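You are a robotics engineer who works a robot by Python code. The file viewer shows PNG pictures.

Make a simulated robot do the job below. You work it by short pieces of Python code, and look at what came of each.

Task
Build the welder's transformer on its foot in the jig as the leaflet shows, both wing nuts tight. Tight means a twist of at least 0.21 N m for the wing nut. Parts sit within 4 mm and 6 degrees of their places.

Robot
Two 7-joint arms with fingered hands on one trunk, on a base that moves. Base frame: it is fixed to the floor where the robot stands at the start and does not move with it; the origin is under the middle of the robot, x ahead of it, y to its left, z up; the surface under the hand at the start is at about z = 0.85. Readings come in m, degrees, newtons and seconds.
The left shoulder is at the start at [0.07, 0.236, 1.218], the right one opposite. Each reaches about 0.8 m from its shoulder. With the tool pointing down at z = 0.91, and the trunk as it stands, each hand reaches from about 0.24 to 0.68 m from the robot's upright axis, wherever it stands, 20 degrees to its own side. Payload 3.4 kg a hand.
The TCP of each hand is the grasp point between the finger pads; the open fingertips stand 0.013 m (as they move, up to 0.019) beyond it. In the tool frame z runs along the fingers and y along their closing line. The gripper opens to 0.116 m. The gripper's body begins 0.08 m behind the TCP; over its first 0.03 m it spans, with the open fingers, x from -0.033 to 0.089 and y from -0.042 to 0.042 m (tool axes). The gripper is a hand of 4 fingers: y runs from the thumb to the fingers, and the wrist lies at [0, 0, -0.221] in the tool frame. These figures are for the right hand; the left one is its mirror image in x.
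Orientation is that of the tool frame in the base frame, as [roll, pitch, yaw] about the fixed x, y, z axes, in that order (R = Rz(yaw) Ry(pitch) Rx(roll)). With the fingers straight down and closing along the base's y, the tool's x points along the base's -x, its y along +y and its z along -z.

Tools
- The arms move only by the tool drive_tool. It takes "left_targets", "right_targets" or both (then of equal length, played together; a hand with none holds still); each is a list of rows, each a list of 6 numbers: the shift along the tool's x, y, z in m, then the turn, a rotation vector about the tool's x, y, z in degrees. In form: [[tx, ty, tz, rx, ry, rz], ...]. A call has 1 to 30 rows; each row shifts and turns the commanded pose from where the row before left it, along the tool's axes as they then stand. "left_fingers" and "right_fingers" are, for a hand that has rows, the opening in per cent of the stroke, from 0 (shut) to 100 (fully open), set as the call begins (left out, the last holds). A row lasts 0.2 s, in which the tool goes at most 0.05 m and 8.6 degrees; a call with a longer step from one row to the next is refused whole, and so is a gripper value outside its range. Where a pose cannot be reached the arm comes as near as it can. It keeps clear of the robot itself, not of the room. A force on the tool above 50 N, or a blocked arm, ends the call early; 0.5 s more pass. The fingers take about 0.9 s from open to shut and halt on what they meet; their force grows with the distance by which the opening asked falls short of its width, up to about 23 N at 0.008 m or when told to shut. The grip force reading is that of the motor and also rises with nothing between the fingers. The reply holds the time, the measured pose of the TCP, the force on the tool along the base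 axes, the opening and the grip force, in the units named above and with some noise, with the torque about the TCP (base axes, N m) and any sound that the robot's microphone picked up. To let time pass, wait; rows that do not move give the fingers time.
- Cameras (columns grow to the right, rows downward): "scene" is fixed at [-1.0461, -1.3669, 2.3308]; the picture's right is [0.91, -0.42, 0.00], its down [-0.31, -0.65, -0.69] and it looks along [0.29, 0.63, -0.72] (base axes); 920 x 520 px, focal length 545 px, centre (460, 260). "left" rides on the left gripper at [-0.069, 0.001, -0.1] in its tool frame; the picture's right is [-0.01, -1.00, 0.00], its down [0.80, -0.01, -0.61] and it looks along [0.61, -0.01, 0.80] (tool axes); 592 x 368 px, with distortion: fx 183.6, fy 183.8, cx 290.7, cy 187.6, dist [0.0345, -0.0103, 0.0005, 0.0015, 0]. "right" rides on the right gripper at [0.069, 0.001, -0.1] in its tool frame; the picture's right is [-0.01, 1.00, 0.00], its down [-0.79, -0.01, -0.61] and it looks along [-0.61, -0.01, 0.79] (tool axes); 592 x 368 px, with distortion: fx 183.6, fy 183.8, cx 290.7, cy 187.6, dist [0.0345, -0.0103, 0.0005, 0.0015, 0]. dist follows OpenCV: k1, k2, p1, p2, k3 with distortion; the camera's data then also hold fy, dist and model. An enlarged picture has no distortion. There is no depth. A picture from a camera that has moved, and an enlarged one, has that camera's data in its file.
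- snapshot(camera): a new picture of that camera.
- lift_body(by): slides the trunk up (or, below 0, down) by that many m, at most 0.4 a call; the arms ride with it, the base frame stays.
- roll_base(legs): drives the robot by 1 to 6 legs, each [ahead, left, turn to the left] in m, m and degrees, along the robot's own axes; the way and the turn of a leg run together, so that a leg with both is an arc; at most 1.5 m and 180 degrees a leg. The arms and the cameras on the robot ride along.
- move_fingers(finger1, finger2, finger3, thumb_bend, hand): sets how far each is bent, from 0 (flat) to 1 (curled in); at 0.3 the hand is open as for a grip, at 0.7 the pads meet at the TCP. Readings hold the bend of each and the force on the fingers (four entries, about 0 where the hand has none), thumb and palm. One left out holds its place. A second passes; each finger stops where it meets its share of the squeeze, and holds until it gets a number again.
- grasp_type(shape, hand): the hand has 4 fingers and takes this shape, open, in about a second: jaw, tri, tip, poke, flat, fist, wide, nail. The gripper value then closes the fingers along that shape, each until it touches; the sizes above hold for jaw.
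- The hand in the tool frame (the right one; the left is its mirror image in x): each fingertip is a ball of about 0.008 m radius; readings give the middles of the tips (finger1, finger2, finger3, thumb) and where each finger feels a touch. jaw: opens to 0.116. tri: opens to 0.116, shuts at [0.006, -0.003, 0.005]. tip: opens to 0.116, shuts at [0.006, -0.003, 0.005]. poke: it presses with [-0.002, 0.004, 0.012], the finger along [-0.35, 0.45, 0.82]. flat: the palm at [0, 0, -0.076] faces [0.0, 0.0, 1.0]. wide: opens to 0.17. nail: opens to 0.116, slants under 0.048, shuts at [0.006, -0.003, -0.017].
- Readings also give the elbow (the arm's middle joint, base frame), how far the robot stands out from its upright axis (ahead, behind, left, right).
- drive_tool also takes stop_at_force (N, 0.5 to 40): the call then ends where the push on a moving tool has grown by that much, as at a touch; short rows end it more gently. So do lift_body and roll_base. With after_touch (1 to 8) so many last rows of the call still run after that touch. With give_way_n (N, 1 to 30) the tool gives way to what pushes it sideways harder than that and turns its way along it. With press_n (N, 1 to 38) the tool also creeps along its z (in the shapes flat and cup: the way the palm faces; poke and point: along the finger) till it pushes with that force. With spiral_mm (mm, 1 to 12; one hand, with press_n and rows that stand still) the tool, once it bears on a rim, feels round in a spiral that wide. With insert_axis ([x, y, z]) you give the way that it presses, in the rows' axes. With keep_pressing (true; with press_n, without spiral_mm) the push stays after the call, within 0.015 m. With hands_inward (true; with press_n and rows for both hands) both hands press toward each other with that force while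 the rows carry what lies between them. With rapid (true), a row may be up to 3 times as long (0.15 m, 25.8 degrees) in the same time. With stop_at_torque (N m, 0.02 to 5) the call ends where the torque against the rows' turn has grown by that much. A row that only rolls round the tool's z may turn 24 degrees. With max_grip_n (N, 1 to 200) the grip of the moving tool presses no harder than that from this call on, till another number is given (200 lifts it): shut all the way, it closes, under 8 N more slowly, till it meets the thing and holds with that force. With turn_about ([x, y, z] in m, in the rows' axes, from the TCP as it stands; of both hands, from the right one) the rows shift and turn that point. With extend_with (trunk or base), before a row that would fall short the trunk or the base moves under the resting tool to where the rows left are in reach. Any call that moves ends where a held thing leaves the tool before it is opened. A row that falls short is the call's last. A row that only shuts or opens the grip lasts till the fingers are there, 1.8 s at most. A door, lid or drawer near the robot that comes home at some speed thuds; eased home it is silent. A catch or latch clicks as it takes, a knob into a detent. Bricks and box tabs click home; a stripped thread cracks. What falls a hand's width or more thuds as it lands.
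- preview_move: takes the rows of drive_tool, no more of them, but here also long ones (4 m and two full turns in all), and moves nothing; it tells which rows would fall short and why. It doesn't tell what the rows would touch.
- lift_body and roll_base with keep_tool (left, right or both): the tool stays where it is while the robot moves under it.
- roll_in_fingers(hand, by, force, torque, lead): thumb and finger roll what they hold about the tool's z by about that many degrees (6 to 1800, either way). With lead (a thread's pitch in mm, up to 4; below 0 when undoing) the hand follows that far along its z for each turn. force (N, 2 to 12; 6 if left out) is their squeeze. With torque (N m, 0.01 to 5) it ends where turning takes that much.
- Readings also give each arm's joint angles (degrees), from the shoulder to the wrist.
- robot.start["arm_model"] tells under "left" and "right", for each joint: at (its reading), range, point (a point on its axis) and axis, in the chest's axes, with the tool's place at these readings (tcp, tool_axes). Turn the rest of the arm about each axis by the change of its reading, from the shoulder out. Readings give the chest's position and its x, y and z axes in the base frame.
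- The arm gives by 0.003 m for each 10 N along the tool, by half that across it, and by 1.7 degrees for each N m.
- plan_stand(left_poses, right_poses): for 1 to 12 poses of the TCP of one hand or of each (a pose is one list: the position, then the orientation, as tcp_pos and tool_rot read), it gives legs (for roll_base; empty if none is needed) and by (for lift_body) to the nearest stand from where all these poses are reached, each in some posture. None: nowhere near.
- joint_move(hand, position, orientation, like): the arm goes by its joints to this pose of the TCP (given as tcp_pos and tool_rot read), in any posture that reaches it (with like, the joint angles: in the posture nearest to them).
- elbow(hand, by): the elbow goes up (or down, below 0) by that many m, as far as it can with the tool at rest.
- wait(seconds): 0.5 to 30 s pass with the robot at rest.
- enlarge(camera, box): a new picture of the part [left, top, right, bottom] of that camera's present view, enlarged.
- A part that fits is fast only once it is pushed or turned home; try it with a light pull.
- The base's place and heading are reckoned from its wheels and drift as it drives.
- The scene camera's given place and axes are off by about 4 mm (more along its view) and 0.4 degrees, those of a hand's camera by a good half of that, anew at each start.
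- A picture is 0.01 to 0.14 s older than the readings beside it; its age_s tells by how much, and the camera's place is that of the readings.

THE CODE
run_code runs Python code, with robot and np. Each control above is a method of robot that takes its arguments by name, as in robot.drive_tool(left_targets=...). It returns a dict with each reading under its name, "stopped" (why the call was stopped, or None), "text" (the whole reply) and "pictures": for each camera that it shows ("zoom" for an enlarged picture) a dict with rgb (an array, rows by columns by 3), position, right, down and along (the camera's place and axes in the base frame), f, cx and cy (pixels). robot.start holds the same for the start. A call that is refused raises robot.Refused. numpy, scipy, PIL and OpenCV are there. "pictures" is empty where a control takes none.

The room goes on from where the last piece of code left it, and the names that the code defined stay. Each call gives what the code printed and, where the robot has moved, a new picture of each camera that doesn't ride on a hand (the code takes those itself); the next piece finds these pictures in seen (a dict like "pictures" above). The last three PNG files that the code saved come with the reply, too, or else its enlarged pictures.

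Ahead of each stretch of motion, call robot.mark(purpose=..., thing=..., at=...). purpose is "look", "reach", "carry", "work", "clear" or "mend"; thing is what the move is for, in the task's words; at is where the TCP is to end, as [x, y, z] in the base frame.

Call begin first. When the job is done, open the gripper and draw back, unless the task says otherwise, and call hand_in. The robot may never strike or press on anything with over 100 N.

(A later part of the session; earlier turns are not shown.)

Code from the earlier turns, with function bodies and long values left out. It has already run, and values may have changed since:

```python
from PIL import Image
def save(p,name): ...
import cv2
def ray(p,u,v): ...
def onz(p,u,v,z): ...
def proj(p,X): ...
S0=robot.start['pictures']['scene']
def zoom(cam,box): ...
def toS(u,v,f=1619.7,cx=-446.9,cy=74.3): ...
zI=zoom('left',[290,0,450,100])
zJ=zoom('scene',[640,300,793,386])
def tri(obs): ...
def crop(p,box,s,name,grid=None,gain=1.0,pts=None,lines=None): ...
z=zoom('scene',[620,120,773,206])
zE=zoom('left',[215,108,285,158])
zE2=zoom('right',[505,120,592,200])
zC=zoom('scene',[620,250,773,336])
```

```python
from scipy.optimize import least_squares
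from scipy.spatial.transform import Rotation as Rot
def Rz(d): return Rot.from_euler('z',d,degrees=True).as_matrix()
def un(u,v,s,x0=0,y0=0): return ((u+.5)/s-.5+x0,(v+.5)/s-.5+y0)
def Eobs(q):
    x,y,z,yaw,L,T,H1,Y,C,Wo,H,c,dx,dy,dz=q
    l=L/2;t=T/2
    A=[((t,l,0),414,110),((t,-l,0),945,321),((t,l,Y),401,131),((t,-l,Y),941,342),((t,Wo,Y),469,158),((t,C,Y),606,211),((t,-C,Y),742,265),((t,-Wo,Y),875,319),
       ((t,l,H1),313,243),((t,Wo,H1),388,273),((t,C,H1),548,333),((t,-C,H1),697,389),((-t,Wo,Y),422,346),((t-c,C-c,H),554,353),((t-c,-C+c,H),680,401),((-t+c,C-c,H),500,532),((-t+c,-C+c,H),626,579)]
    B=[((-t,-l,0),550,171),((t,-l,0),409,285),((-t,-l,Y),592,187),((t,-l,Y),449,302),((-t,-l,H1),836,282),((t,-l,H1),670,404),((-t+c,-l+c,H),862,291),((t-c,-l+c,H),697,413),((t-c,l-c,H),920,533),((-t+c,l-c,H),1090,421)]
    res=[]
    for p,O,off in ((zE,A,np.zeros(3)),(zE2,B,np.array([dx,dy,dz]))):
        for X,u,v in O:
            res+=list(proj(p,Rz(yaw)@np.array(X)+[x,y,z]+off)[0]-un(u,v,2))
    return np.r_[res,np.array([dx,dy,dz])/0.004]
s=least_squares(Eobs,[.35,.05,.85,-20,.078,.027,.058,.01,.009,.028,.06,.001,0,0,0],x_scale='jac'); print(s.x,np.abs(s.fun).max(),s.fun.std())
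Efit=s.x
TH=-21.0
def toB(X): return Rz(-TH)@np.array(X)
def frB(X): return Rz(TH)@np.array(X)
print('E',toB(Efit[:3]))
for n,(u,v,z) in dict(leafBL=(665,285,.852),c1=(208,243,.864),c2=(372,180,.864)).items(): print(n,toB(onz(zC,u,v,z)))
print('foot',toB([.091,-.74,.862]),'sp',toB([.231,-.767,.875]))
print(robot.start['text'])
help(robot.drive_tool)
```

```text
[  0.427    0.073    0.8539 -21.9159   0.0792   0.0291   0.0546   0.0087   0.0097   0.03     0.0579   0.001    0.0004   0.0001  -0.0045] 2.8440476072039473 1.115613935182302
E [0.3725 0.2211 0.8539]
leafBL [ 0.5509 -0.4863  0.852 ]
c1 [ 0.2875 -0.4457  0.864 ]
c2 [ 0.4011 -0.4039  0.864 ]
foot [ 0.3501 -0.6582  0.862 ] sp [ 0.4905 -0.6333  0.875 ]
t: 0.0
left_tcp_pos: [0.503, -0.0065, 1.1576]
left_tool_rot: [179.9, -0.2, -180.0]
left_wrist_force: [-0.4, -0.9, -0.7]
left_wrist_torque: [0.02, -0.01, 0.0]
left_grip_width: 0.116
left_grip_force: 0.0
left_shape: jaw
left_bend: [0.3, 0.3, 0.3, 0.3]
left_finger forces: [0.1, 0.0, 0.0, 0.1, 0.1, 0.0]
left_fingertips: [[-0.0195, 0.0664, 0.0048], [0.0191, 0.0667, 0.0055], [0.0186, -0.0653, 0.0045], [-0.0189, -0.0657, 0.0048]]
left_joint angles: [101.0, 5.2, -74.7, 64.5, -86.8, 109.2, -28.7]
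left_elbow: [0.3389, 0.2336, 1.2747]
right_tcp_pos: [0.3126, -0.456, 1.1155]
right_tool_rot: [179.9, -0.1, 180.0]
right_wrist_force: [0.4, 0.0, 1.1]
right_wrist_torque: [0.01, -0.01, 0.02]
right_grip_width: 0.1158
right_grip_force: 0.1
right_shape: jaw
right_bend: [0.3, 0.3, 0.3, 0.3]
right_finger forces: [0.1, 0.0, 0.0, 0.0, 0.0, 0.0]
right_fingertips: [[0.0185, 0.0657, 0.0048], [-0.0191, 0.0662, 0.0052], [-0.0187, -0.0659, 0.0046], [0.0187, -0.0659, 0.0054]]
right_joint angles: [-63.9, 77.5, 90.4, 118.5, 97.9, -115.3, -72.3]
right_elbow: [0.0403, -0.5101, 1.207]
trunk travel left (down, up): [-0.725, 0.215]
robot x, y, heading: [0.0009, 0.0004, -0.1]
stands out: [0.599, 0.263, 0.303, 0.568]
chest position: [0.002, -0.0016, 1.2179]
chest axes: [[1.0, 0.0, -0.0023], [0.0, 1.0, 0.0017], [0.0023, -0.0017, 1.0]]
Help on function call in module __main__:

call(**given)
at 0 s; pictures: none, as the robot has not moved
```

```python
from scipy.spatial.transform import Slerp
last=dict(robot.start)
def upd(r):
    global last
    for k,v in r.items():
        if k not in('pictures',): last[k]=v
    return r
def Rof(e): return Rot.from_euler('xyz',e,degrees=True).as_matrix()
def Rdown(psi): return Rof([180,0,psi])
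def read(hand,n=6):
    P=[];Q=[]
    for i in range(n):
        r=robot.snapshot(camera=hand)
        if hand+'_tcp_pos' not in r: r=last
        P.append(r[hand+'_tcp_pos']);Q.append(r[hand+'_tool_rot'])
    return np.mean(P,0),Rot.from_euler('xyz',Q,degrees=True).mean().as_matrix()
def cur(hand): return np.array(last[hand+'_tcp_pos']),Rof(last[hand+'_tool_rot'])
def path(p0,R0,wps,vmax=0.04,wmax=7.5,blend=0.03,n=None):
    # wps: list of (pos,R); smooth path with rounded corners, eased ends
    P=[np.array(p0,float)]+[np.array(w[0],float) for w in wps]; Rs=Rot.from_matrix([R0]+[w[1] for w in wps])
    cost=[max(np.linalg.norm(P[i+1]-P[i])/vmax,np.degrees((Rs[i].inv()*Rs[i+1]).magnitude())/wmax,1e-3) for i in range(len(wps))]
    T=np.r_[0,np.cumsum(cost)]; sl=Slerp(T,Rs); P=np.array(P)
    def pos(t):
        p=np.array([np.interp(t,T,P[:,k]) for k in range(3)])
        for i in range(1,len(P)-1):
            v0=(P[i]-P[i-1])/cost[i-1];v1=(P[i+1]-P[i])/cost[i]
            h=min(blend/max(np.linalg.norm(v0),np.linalg.norm(v1),1e-6),cost[i-1]*.5,cost[i]*.5)
            if abs(t-T[i])<h: p=p+(v1-v0)*(h-abs(t-T[i]))**2/(4*h)
        return p
    N=n or int(np.ceil(T[-1]))+(1 if T[-1]>1.5 else 0)
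    w=np.ones(N)
    if N>=3: w[0]=.6;w[-1]=.4
    ts=np.cumsum(w)/w.sum()*T[-1]; ts[-1]=T[-1]
    rows=[];p=P[0];R=R0
    for t in ts:
        q=pos(t);Q=sl(t).as_matrix()
        rows.append(list(R.T@(q-p))+list(Rot.from_matrix(R.T@Q).as_rotvec(degrees=True)));p,R=q,Q
    return [[float(x) for x in r] for r in rows]
def show(r,hand):
    print('stopped:',r.get('stopped'),'t',r.get('t'))
    for k in r:
        if k.startswith(hand+'_') and k[len(hand)+1:] not in('elbow','shape'): print(' ',k,r[k])
    ks=[k for k in r if not k.startswith(('left_','right_')) and k not in('pictures','text','stopped','t','chest axes','stands out','trunk travel left (down, up)')]
    print(' ',{k:r[k] for k in ks})
def go(hand,wps,fingers=None,start=None,vmax=0.04,wmax=7.5,blend=0.03,tail=0,quiet=False,**kw):
    p,R=start if start is not None else cur(hand)
    rows=path(p,R,wps,vmax,wmax,blend)+[[0]*6]*tail
    a={hand+'_targets':rows}
    if fingers is not None: a[hand+'_fingers']=float(fingers)
    r=upd(robot.drive_tool(**a,**kw))
    if not quiet: show(r,hand)
    return r
def pct(w): return w/0.116*100
r=robot.snapshot(camera='left'); print([k for k in r]); print(r['text'])
psiE=Efit[3]-90
gE=Efit[:3]+Rz(Efit[3])@np.array([0,0.0157,0]); gE[2]=0.902
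p,R=cur('left')
rows=path(p,R,[(gE+[0,0,0.085],Rdown(psiE))])
print(robot.preview_move(left_targets=rows+[[0,0,0.085,0,0,0]])['text'])
```

```text
['stopped', 'text', 'taken', 'pictures']
taken
every row is in reach
left fingertips at the last pose, as now bent (base frame): [[0.379, 0.131, 0.896], [0.364, 0.096, 0.896], [0.487, 0.046, 0.897], [0.501, 0.082, 0.897]]
at 0 s; pictures: scene
```

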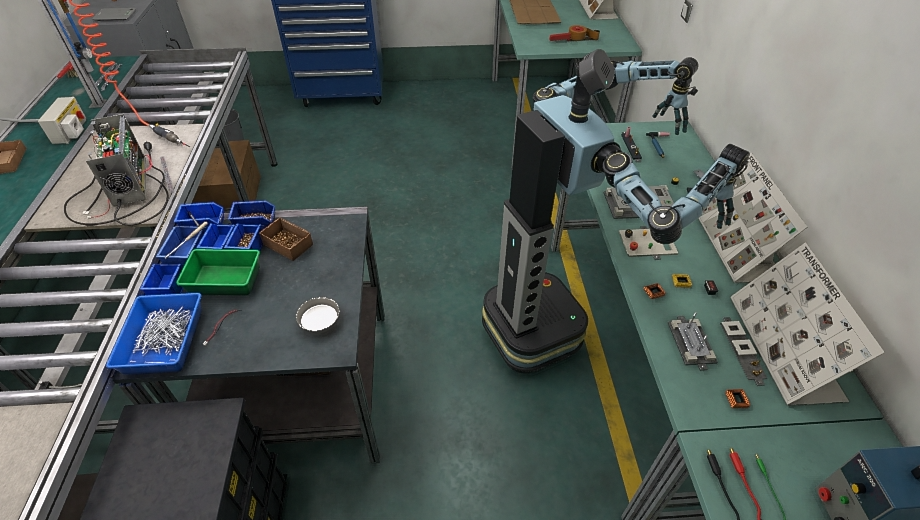

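```python
robot.mark(purpose='reach',thing='E core',at=[float(x) for x in gE])
r=go('left',[(gE+[0,0,0.06],Rdown(psiE))],fingers=pct(0.055))
print(r['text']); print(r['pictures'].keys())
P1=robot.snapshot(camera='left')['pictures']['left']; crop(P1,(0,0,592,368),2,'a.png')
zE3=zoom('left',[200,40,380,200]); crop(zE3,(0,0,zE3['rgb'].shape[1],zE3['rgb'].shape[0]),2,'b.png',gain=1.6); print({k:(v if k!='rgb' else v.shape) for k,v in zE3.items()})
```

```text
stopped: None t 3.4
  left_tcp_pos [0.4322, 0.09, 0.9617]
  left_tool_rot [-179.7, 0.1, -111.8]
  left_wrist_force [0.3, -0.4, -0.5]
  left_wrist_torque [-0.04, 0.02, -0.01]
  left_grip_width 0.054
  left_grip_force 0.2
  left_bend [0.51, 0.51, 0.51, 0.51]
  left_finger forces [0.0, 0.0, 0.0, 0.0, 0.1, 0.0]
  left_fingertips [[-0.0188, 0.0347, 0.0037], [0.0187, 0.0351, 0.0045], [0.0192, -0.0347, 0.0034], [-0.0186, -0.0344, 0.0048]]
  left_joint angles [87.2, 35.2, -92.7, 107.5, -93.9, 86.3, 50.6]
  {"left joints allow a turn about the tool's z of": [220.0, -120.0], 'robot x, y, heading': [0.0009, 0.0004, -0.1], 'chest position': [0.0027, -0.0025, 1.2162]}
t: 3.4
left_tcp_pos: [0.4322, 0.09, 0.9617]
left_tool_rot: [-179.7, 0.1, -111.8]
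left_wrist_force: [0.3, -0.4, -0.5]
left_wrist_torque: [-0.04, 0.02, -0.01]
left_grip_width: 0.054
left_grip_force: 0.2
left_shape: jaw
left_bend: [0.51, 0.51, 0.51, 0.51]
left_finger forces: [0.0, 0.0, 0.0, 0.0, 0.1, 0.0]
left_fingertips: [[-0.0188, 0.0347, 0.0037], [0.0187, 0.0351, 0.0045], [0.0192, -0.0347, 0.0034], [-0.0186, -0.0344, 0.0048]]
left_joint angles: [87.2, 35.2, -92.7, 107.5, -93.9, 86.3, 50.6]
left_elbow: [0.3095, 0.3723, 1.2043]
right_tcp_pos: [0.3125, -0.4563, 1.1157]
right_tool_rot: [179.9, -0.1, 180.0]
right_wrist_force: [-0.2, -0.4, 0.4]
right_wrist_torque: [0.01, 0.0, 0.03]
right_grip_width: 0.1158
right_grip_force: 0.0
right_shape: jaw
right_bend: [0.3, 0.3, 0.3, 0.3]
right_finger forces: [0.0, 0.0, 0.0, 0.0, 0.0, 0.0]
right_fingertips: [[0.0185, 0.0657, 0.0048], [-0.0191, 0.0662, 0.0052], [-0.0187, -0.0659, 0.0046], [0.0187, -0.0659, 0.0054]]
right_joint angles: [-63.8, 77.7, 90.6, 118.1, 98.0, -115.6, -72.5]
right_elbow: [0.0445, -0.5085, 1.2018]
left joints allow a turn about the tool's z of: [220.0, -120.0]
trunk travel left (down, up): [-0.725, 0.215]
robot x, y, heading: [0.0009, 0.0004, -0.1]
stands out: [0.503, 0.263, 0.429, 0.567]
chest position: [0.0027, -0.0025, 1.2162]
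chest axes: [[1.0, 0.0, -0.002], [0.0, 1.0, 0.0011], [0.002, -0.0011, 1.0]]
dict_keys([])
{'position': array([0.4564, 0.1527, 1.0596]), 'right': array([ 0.9311, -0.3647,  0.0056]), 'down': array([-0.2933, -0.7394,  0.6061]), 'along': array([-0.2169, -0.5659, -0.7953]), 'f': 435.2, 'cx': 298.1, 'cy': 343.8, 'age_s': 0.025, 'rgb': (373, 592, 3)}
at 3 s; pictures: scene, a.png, b.png
```

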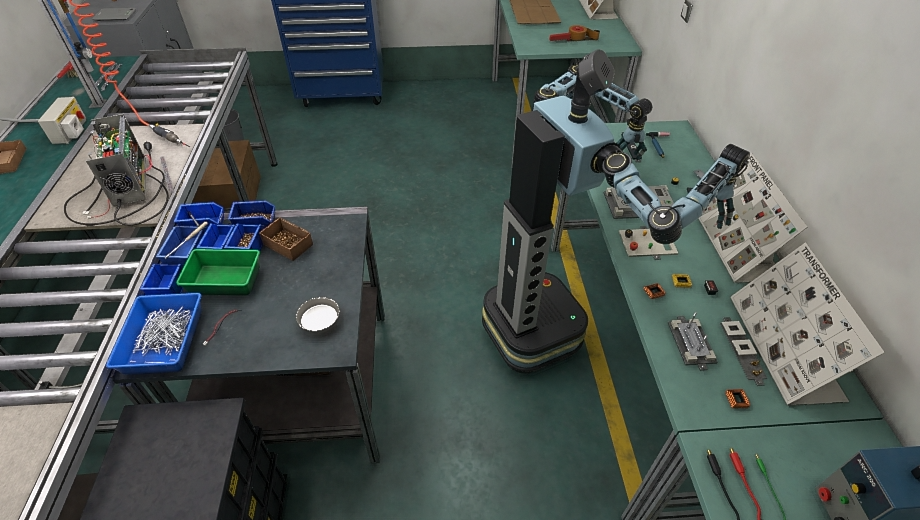

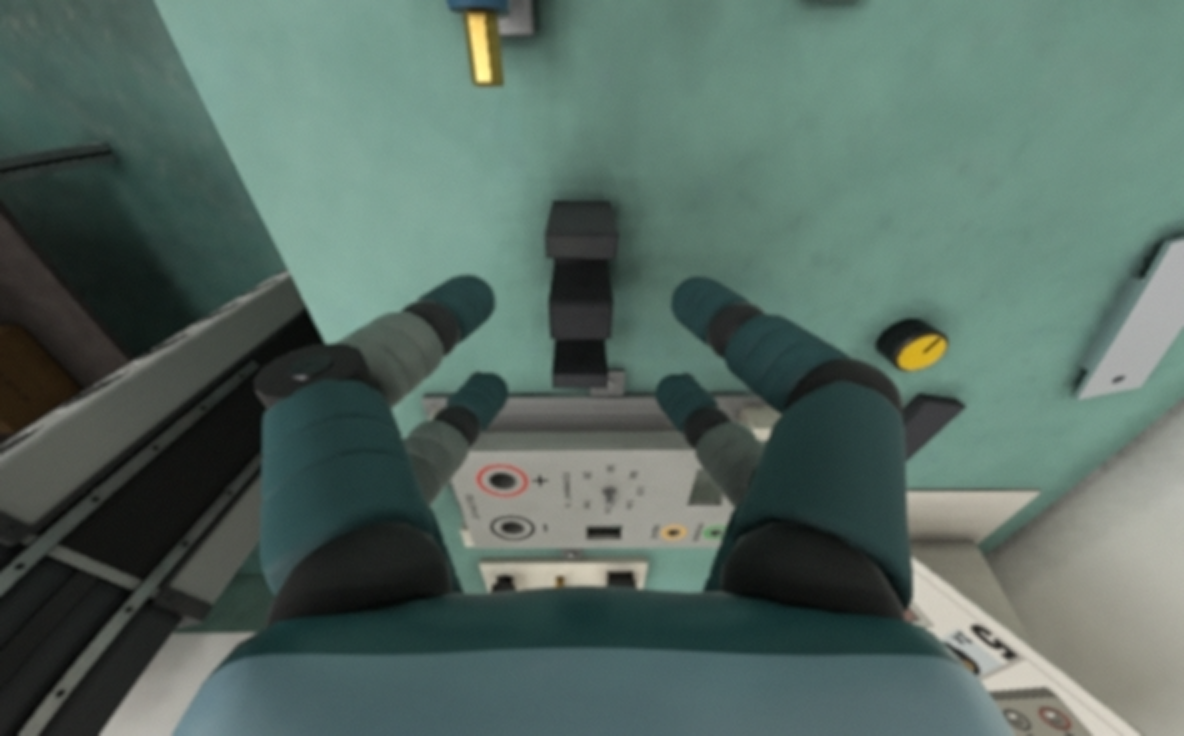

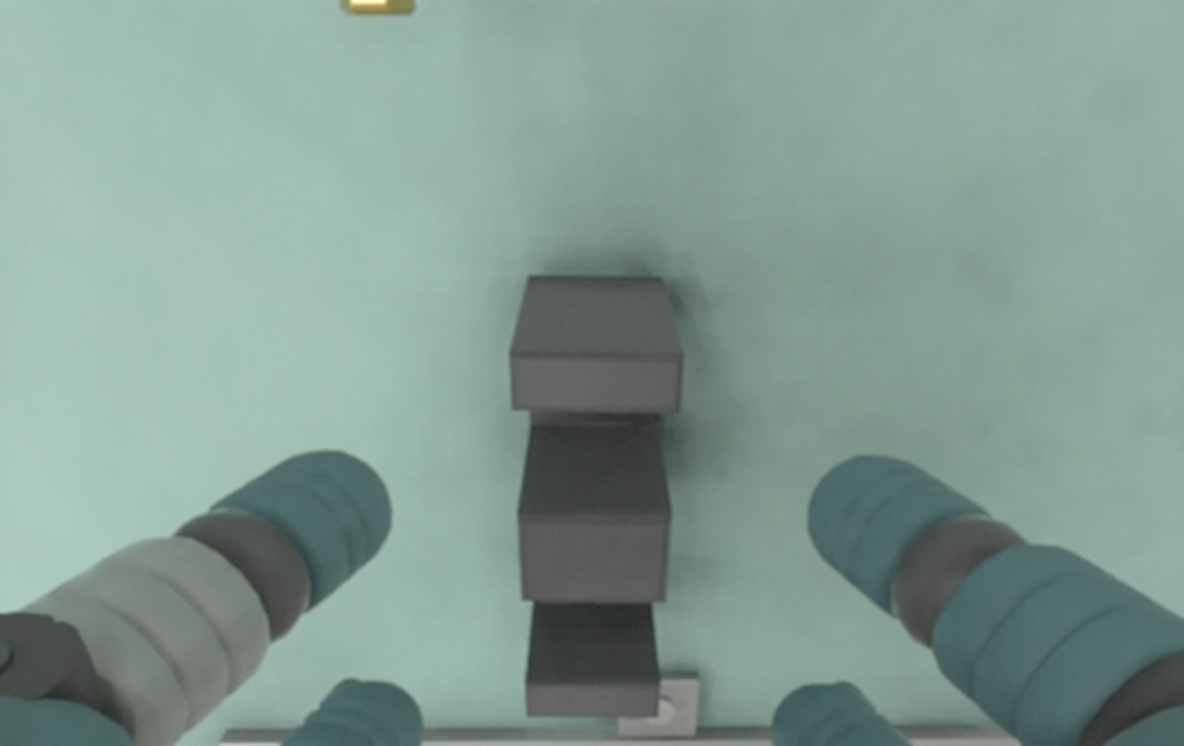

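```python
CAL={'left':np.zeros(6),'right':np.zeros(6)}
def corr(p,c):
    M=np.array([p['right'],p['down'],p['along']]).T
    U,_,Vt=np.linalg.svd(M);M=U@Vt
    M2=M@Rot.from_rotvec(np.radians(c[3:])).as_matrix()
    q=dict(p);q['position']=np.array(p['position'])+M@c[:3];q['right'],q['down'],q['along']=M2.T
    return q
p,R=cur('left'); tips3=[p+R@np.array(t) for t in last['left_fingertips']]
for t in tips3:
    uv=proj(zE3,t)[0]; d=np.linalg.norm(t-zE3['position']); print((uv+.5)*2-.5, 2*zE3['f']*0.008/d)
def Eobs2(q,out=False):
    x,y,z,yaw,L,T,H1,Y,C,Wo,H,c=q[:12]; cl=q[12:18]; cr=q[18:24]
    l=L/2;t=T/2
    A=[((t,l,0),414,110),((t,-l,0),945,321),((t,l,Y),401,131),((t,-l,Y),941,342),((t,Wo,Y),469,158),((t,C,Y),606,211),((t,-C,Y),742,265),((t,-Wo,Y),875,319),
       ((t,l,H1),313,243),((t,Wo,H1),388,273),((t,C,H1),548,333),((t,-C,H1),697,389),((-t,Wo,Y),422,346),((t-c,C-c,H),554,353),((t-c,-C+c,H),680,401),((-t+c,C-c,H),500,532),((-t+c,-C+c,H),626,579)]
    B=[((-t,-l,0),550,171),((t,-l,0),409,285),((-t,-l,Y),592,187),((t,-l,Y),449,302),((-t,-l,H1),836,282),((t,-l,H1),670,404),((-t+c,-l+c,H),862,291),((t-c,-l+c,H),697,413),((t-c,l-c,H),920,533),((-t+c,l-c,H),1090,421)]
    D=[((-t,l,0),527,275),((t,l,0),664,278),((-t,l,H1),509,350),((t,l,H1),685,353),((-t+c,Wo+c,H),516,409),((t-c,Wo+c,H),676,412),((-t,C,H1),517,511),((t,C,H1),672,513),((-t+c,-C+c,H),525,599),((t-c,-C+c,H),662,601),((-t+c,-l+c,H),529,715),((t-c,-l+c,H),656,717)]
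    res=[]
    for p,O in ((corr(zE,cl),A),(corr(zE2,cr),B),(corr(zE3,cl),D)):
        for X,u,v in O:
            res+=list(proj(p,Rz(yaw)@np.array(X)+[x,y,z])[0]-un(u,v,2))
    sg=np.array([.002]*3+[.2]*3)
    return np.r_[res,cl/sg,cr/sg]
s=least_squares(Eobs2,np.r_[Efit[:12],np.zeros(12)],x_scale='jac'); print(s.x[:12],'\n',s.x[12:18],s.x[18:],np.abs(s.fun).max(),s.fun.std())
E2=s.x
print('core in tool',R.T@(E2[:3]-p))
```

```text
[321.3771 504.0475] 59.18500667905791
[365.3389 727.5949] 50.40790957842026
[821.2808 737.1203] 50.57123951102449
[865.1494 505.1797] 58.626161165400696
[  0.4252   0.0753   0.8501 -22.0176   0.0798   0.0295   0.0545   0.0088   0.0097   0.0301   0.0578   0.001 ] 
 [-0.001  -0.0024 -0.0002 -0.3771 -0.0834  0.0156] [-0.0002 -0.0001 -0.0018  0.1057  0.1205 -0.0553] 3.286771903695353 0.9680909210102032
core in tool [0.0165 0.0016 0.1116]
at 3 s; pictures: none, as the robot has not moved
```

```python
CAL['left']=E2[12:18].copy(); CAL['right']=E2[18:24].copy()
psiE=E2[3]-90
gE=E2[:3]+Rz(E2[3])@np.array([0,0.016,0]); gE[2]=0.900
r=go('left',[(gE,Rdown(psiE))],vmax=0.025)
r=upd(robot.drive_tool(left_targets=[[0]*6],left_fingers=0)); show(r,'left')
zE4=zoom('left',[200,60,380,220]); crop(zE4,(0,0,zE4['rgb'].shape[1],zE4['rgb'].shape[0]),2,'a.png',gain=1.6)
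pg,Rg=cur('left')
```

```text
stopped: None t 4.7
  left_tcp_pos [0.4315, 0.0895, 0.8997]
  left_tool_rot [179.9, 0.2, -112.3]
  left_wrist_force [0.3, -0.5, 0.1]
  left_wrist_torque [0.01, 0.01, 0.0]
  left_grip_width 0.054
  left_grip_force 0.1
  left_bend [0.51, 0.51, 0.51, 0.51]
  left_finger forces [0.1, 0.1, 0.0, 0.0, 0.1, 0.0]
  left_fingertips [[-0.0188, 0.0347, 0.0037], [0.0187, 0.0351, 0.0045], [0.0192, -0.0347, 0.0034], [-0.0186, -0.0344, 0.0048]]
  left_joint angles [81.4, 34.0, -96.8, 104.6, -100.2, 80.6, 49.5]
  {"left joints allow a turn about the tool's z of": [220.0, -120.0], 'robot x, y, heading': [0.0009, 0.0004, -0.1], 'chest position': [0.0028, -0.0025, 1.2162]}
stopped: None t 6.6
  left_tcp_pos [0.4323, 0.0899, 0.8995]
  left_tool_rot [179.9, 0.2, -112.3]
  left_wrist_force [0.9, 0.1, -0.3]
  left_mean force [0.08, -0.11, 0.09]
  left_wrist_torque [-0.01, 0.0, -0.03]
  left_grip_width 0.0263
  left_grip_force 23.0
  left_bend [0.62, 0.62, 0.62, 0.61]
  left_finger forces [21.0, 20.2, 19.6, 0.1, 21.7, 0.0]
  left_fingertips [[-0.0195, 0.0189, 0.0045], [0.0191, 0.0198, 0.0037], [0.0192, -0.0185, 0.0041], [-0.0194, -0.0191, 0.0038]]
  left_touch [[-0.0188, 0.0152, 0.0046], [0.0193, 0.0151, 0.0035], [0.0188, -0.0151, 0.0042], [-0.019, -0.0135, 0.0047]]
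  left_joint angles [81.3, 34.0, -96.8, 104.6, -100.2, 80.6, 49.5]
  {"left joints allow a turn about the tool's z of": [220.0, -120.0], 'robot x, y, heading': [0.0009, 0.0004, -0.1], 'chest position': [0.003, -0.0025, 1.2162]}
at 7 s; pictures: scene, a.png
```

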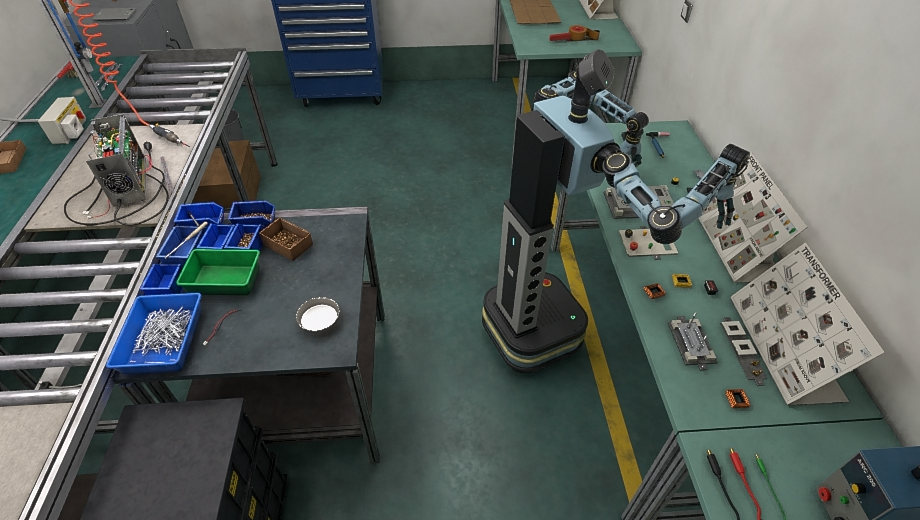

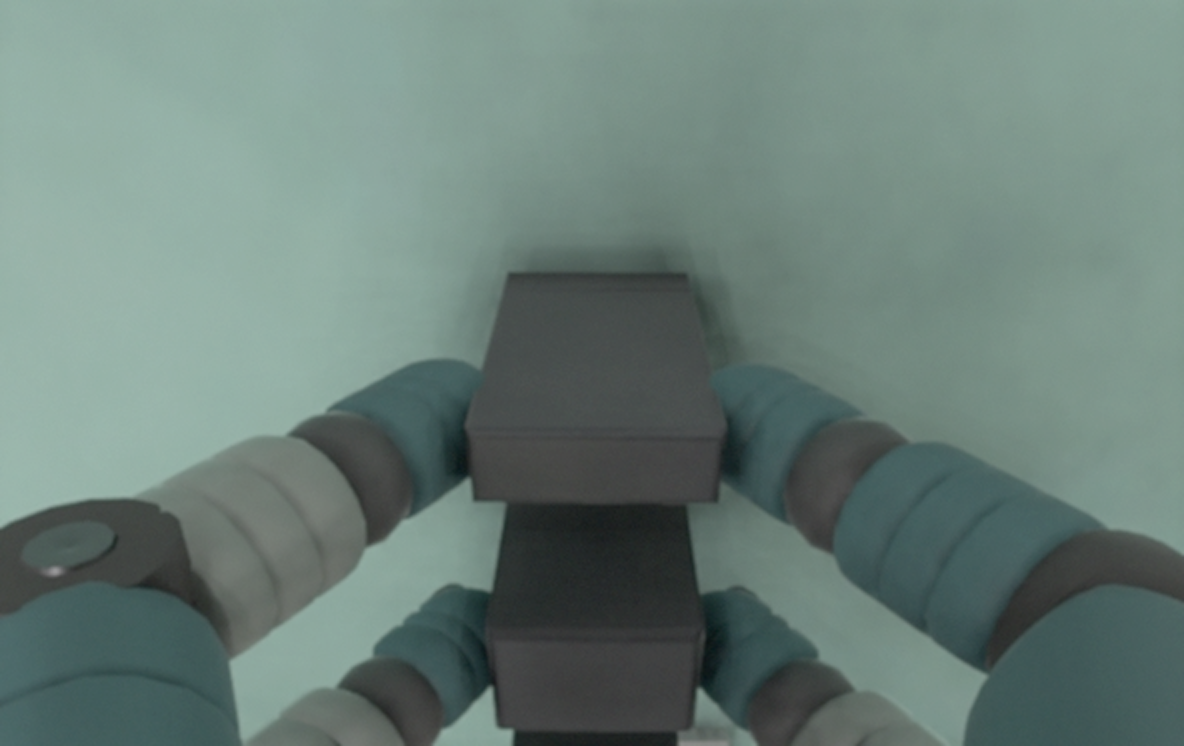

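```python
jig0=frB([0.3501,-0.6582,0.862])
robot.mark(purpose='carry',thing='E core',at=[float(x) for x in frB([0.3501,-0.642,0.912])])
p,R=cur('left')
r=go('left',[(p+[0,0,0.07],R),([0.385,0.015,1.02],Rdown(-90))],vmax=0.035)
def arc(du,dv,dth):
    # displacement given in the robot's present axes
    th=np.radians(dth); k=1 if abs(th)<1e-6 else (th/2)/np.sin(th/2)
    a=k*(Rz(-dth/2)@np.array([du,dv,0])); return [float(a[0]),float(a[1]),float(dth)]
d=frB([-0.03,-0.66,0])
if r['left_grip_width']>0.02:
    r=upd(robot.roll_base(legs=[arc(d[0],d[1],-21)])); show(r,'left'); print(d)
    P2=robot.snapshot(camera='left')['pictures']['left']; crop(P2,(0,0,592,368),2,'a.png')
    P2r=robot.snapshot(camera='right')['pictures']['right']; crop(P2r,(0,0,592,368),2,'b.png')
```

```text
stopped: None t 8.3
  left_tcp_pos [0.3858, 0.0129, 1.0195]
  left_tool_rot [179.9, -0.1, -89.8]
  left_wrist_force [0.9, 0.2, -3.7]
  left_wrist_torque [0.06, -0.02, -0.01]
  left_grip_width 0.0263
  left_grip_force 22.8
  left_bend [0.62, 0.62, 0.62, 0.61]
  left_finger forces [21.1, 19.5, 19.3, 0.1, 21.5, 0.0]
  left_fingertips [[-0.0195, 0.0189, 0.0045], [0.0191, 0.0198, 0.0037], [0.0192, -0.0185, 0.0041], [-0.0194, -0.0191, 0.0038]]
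  left_touch [[-0.0185, 0.0163, 0.0041], [0.0194, 0.0145, 0.0041], [0.0192, -0.0152, 0.0044], [-0.0186, -0.0139, 0.0041]]
  left_joint angles [92.2, 23.0, -87.6, 109.0, -87.1, 92.2, 86.2]
  {"left joints allow a turn about the tool's z of": [250.0, -90.0], 'robot x, y, heading': [0.0009, 0.0004, -0.1], 'chest position': [0.003, -0.0012, 1.2176]}
stopped: None t 12.2
  left_tcp_pos [0.0997, -0.7236, 1.0204]
  left_tool_rot [179.9, -0.1, -110.7]
  left_wrist_force [-1.0, 0.8, -2.8]
  left_wrist_torque [0.07, 0.0, 0.0]
  left_grip_width 0.0263
  left_grip_force 23.2
  left_bend [0.62, 0.62, 0.62, 0.61]
  left_finger forces [22.0, 20.1, 19.9, 0.1, 22.3, 0.0]
  left_fingertips [[-0.0195, 0.0189, 0.0045], [0.0191, 0.0198, 0.0037], [0.0193, -0.0203, 0.0046], [-0.0194, -0.0191, 0.0038]]
  left_touch [[-0.019, 0.0145, 0.0042], [0.0186, 0.0146, 0.0039], [0.0195, -0.0152, 0.0042], [-0.0188, -0.0149, 0.0027]]
  left_joint angles [92.1, 23.3, -87.6, 109.1, -87.1, 92.1, 85.9]
  {'robot x, y, heading': [-0.2652, -0.5993, -20.7], 'chest position': [-0.2629, -0.6047, 1.2181]}
[-0.2645 -0.6054  0.    ]
at 12 s; pictures: scene, a.png, b.png
```

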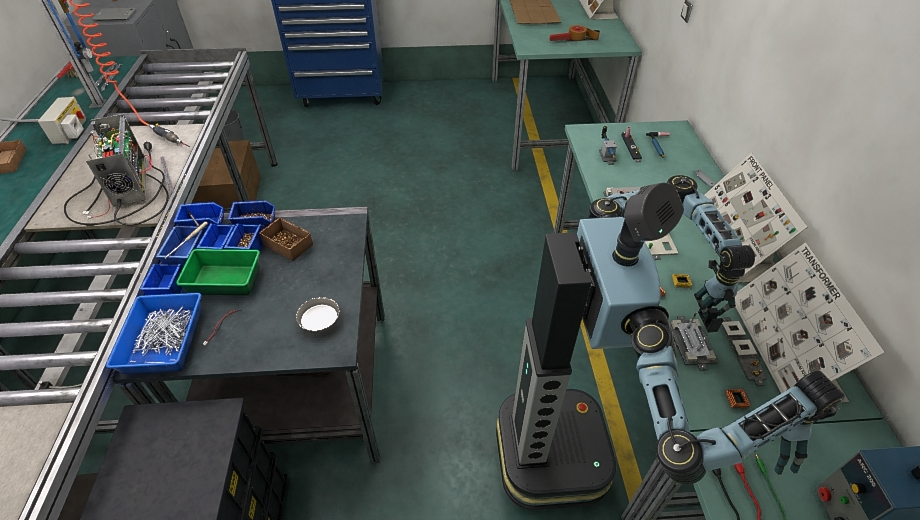

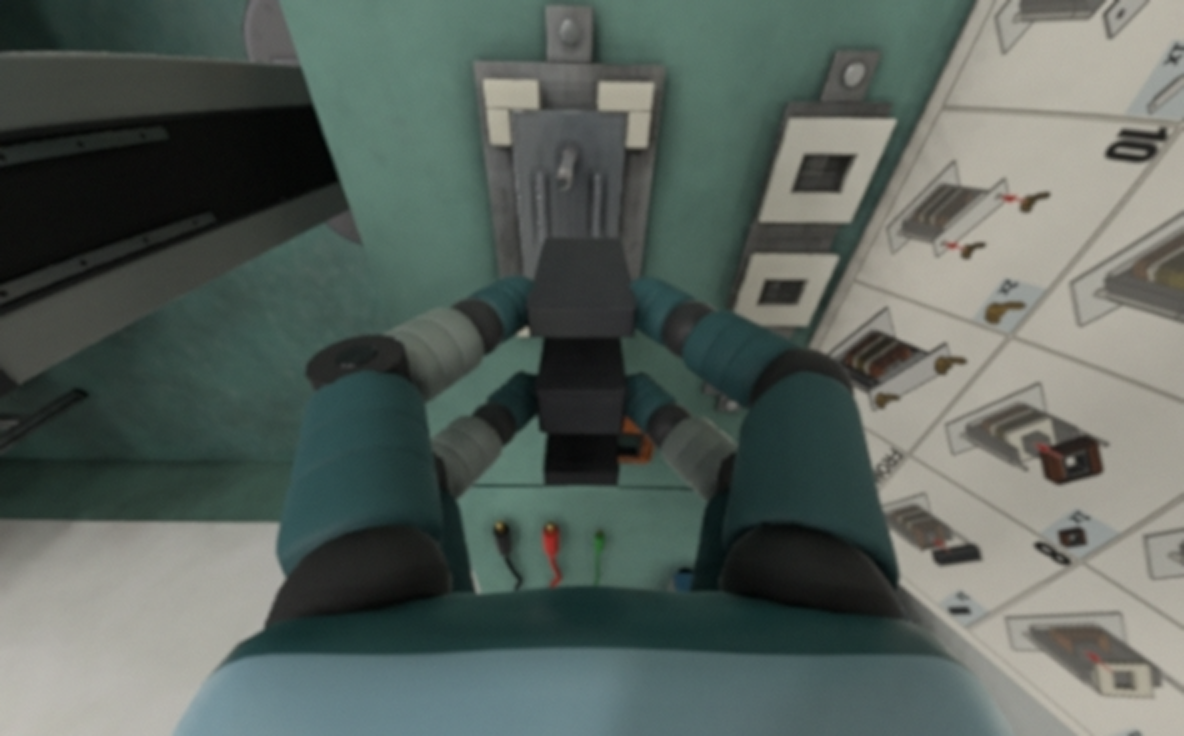

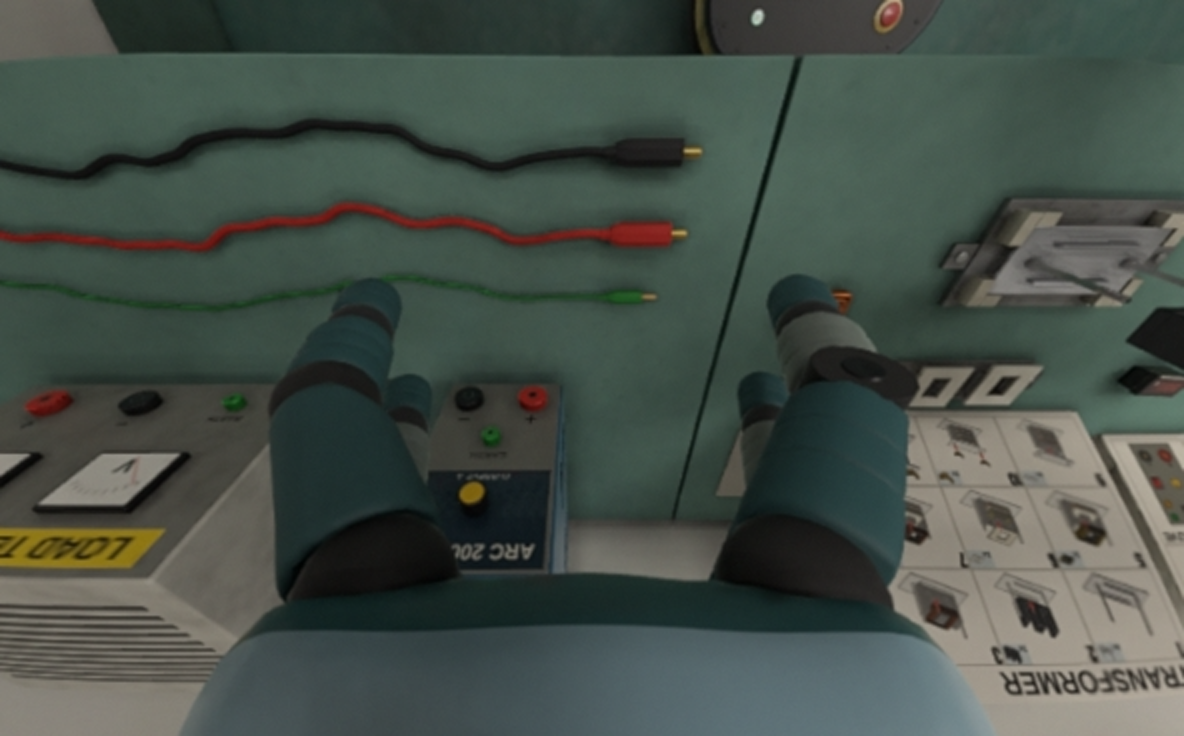

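```python
def full(p,name,s=2,gain=1.3,**k): return crop(p,(0,0,p['rgb'].shape[1],p['rgb'].shape[0]),s,name,gain=gain,**k)
def info(p): print({k:(v if k!='rgb' else v.shape) for k,v in p.items()})
zF1=zoom('left',[225,25,345,135]); full(zF1,'a.png',3); info(zF1)
zF2=zoom('right',[480,90,592,190]); full(zF2,'b.png',3); info(zF2)
zF3=zoom('left',[215,105,365,245]); full(zF3,'c.png',3,gain=1.7); info(zF3)
pF,RF=cur('left')
```

```text
{'position': array([ 0.1234, -0.6595,  1.1202]), 'right': array([ 0.9388, -0.3446, -0.003 ]), 'down': array([-0.272 , -0.7462,  0.6078]), 'along': array([-0.2117, -0.5697, -0.7942]), 'f': 639.0, 'cx': 315.9, 'cy': 554.8, 'age_s': 0.05, 'rgb': (373, 592, 3)}
{'position': array([-0.1974, -1.1129,  1.2146]), 'right': array([0.3606, 0.9327, 0.004 ]), 'down': array([ 0.7415, -0.2892,  0.6055]), 'along': array([ 0.5659, -0.2154, -0.7958]), 'f': 697.9, 'cx': -569.1, 'cy': 364.6, 'age_s': 0.039, 'rgb': (373, 592, 3)}
{'position': array([ 0.1234, -0.6595,  1.1202]), 'right': array([ 0.9388, -0.3446, -0.003 ]), 'down': array([-0.272 , -0.7462,  0.6078]), 'along': array([-0.2117, -0.5697, -0.7942]), 'f': 492.6, 'cx': 298.2, 'cy': 219.9, 'age_s': 0.05, 'rgb': (373, 592, 3)}
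at 12 s; pictures: a.png, b.png, c.png
```

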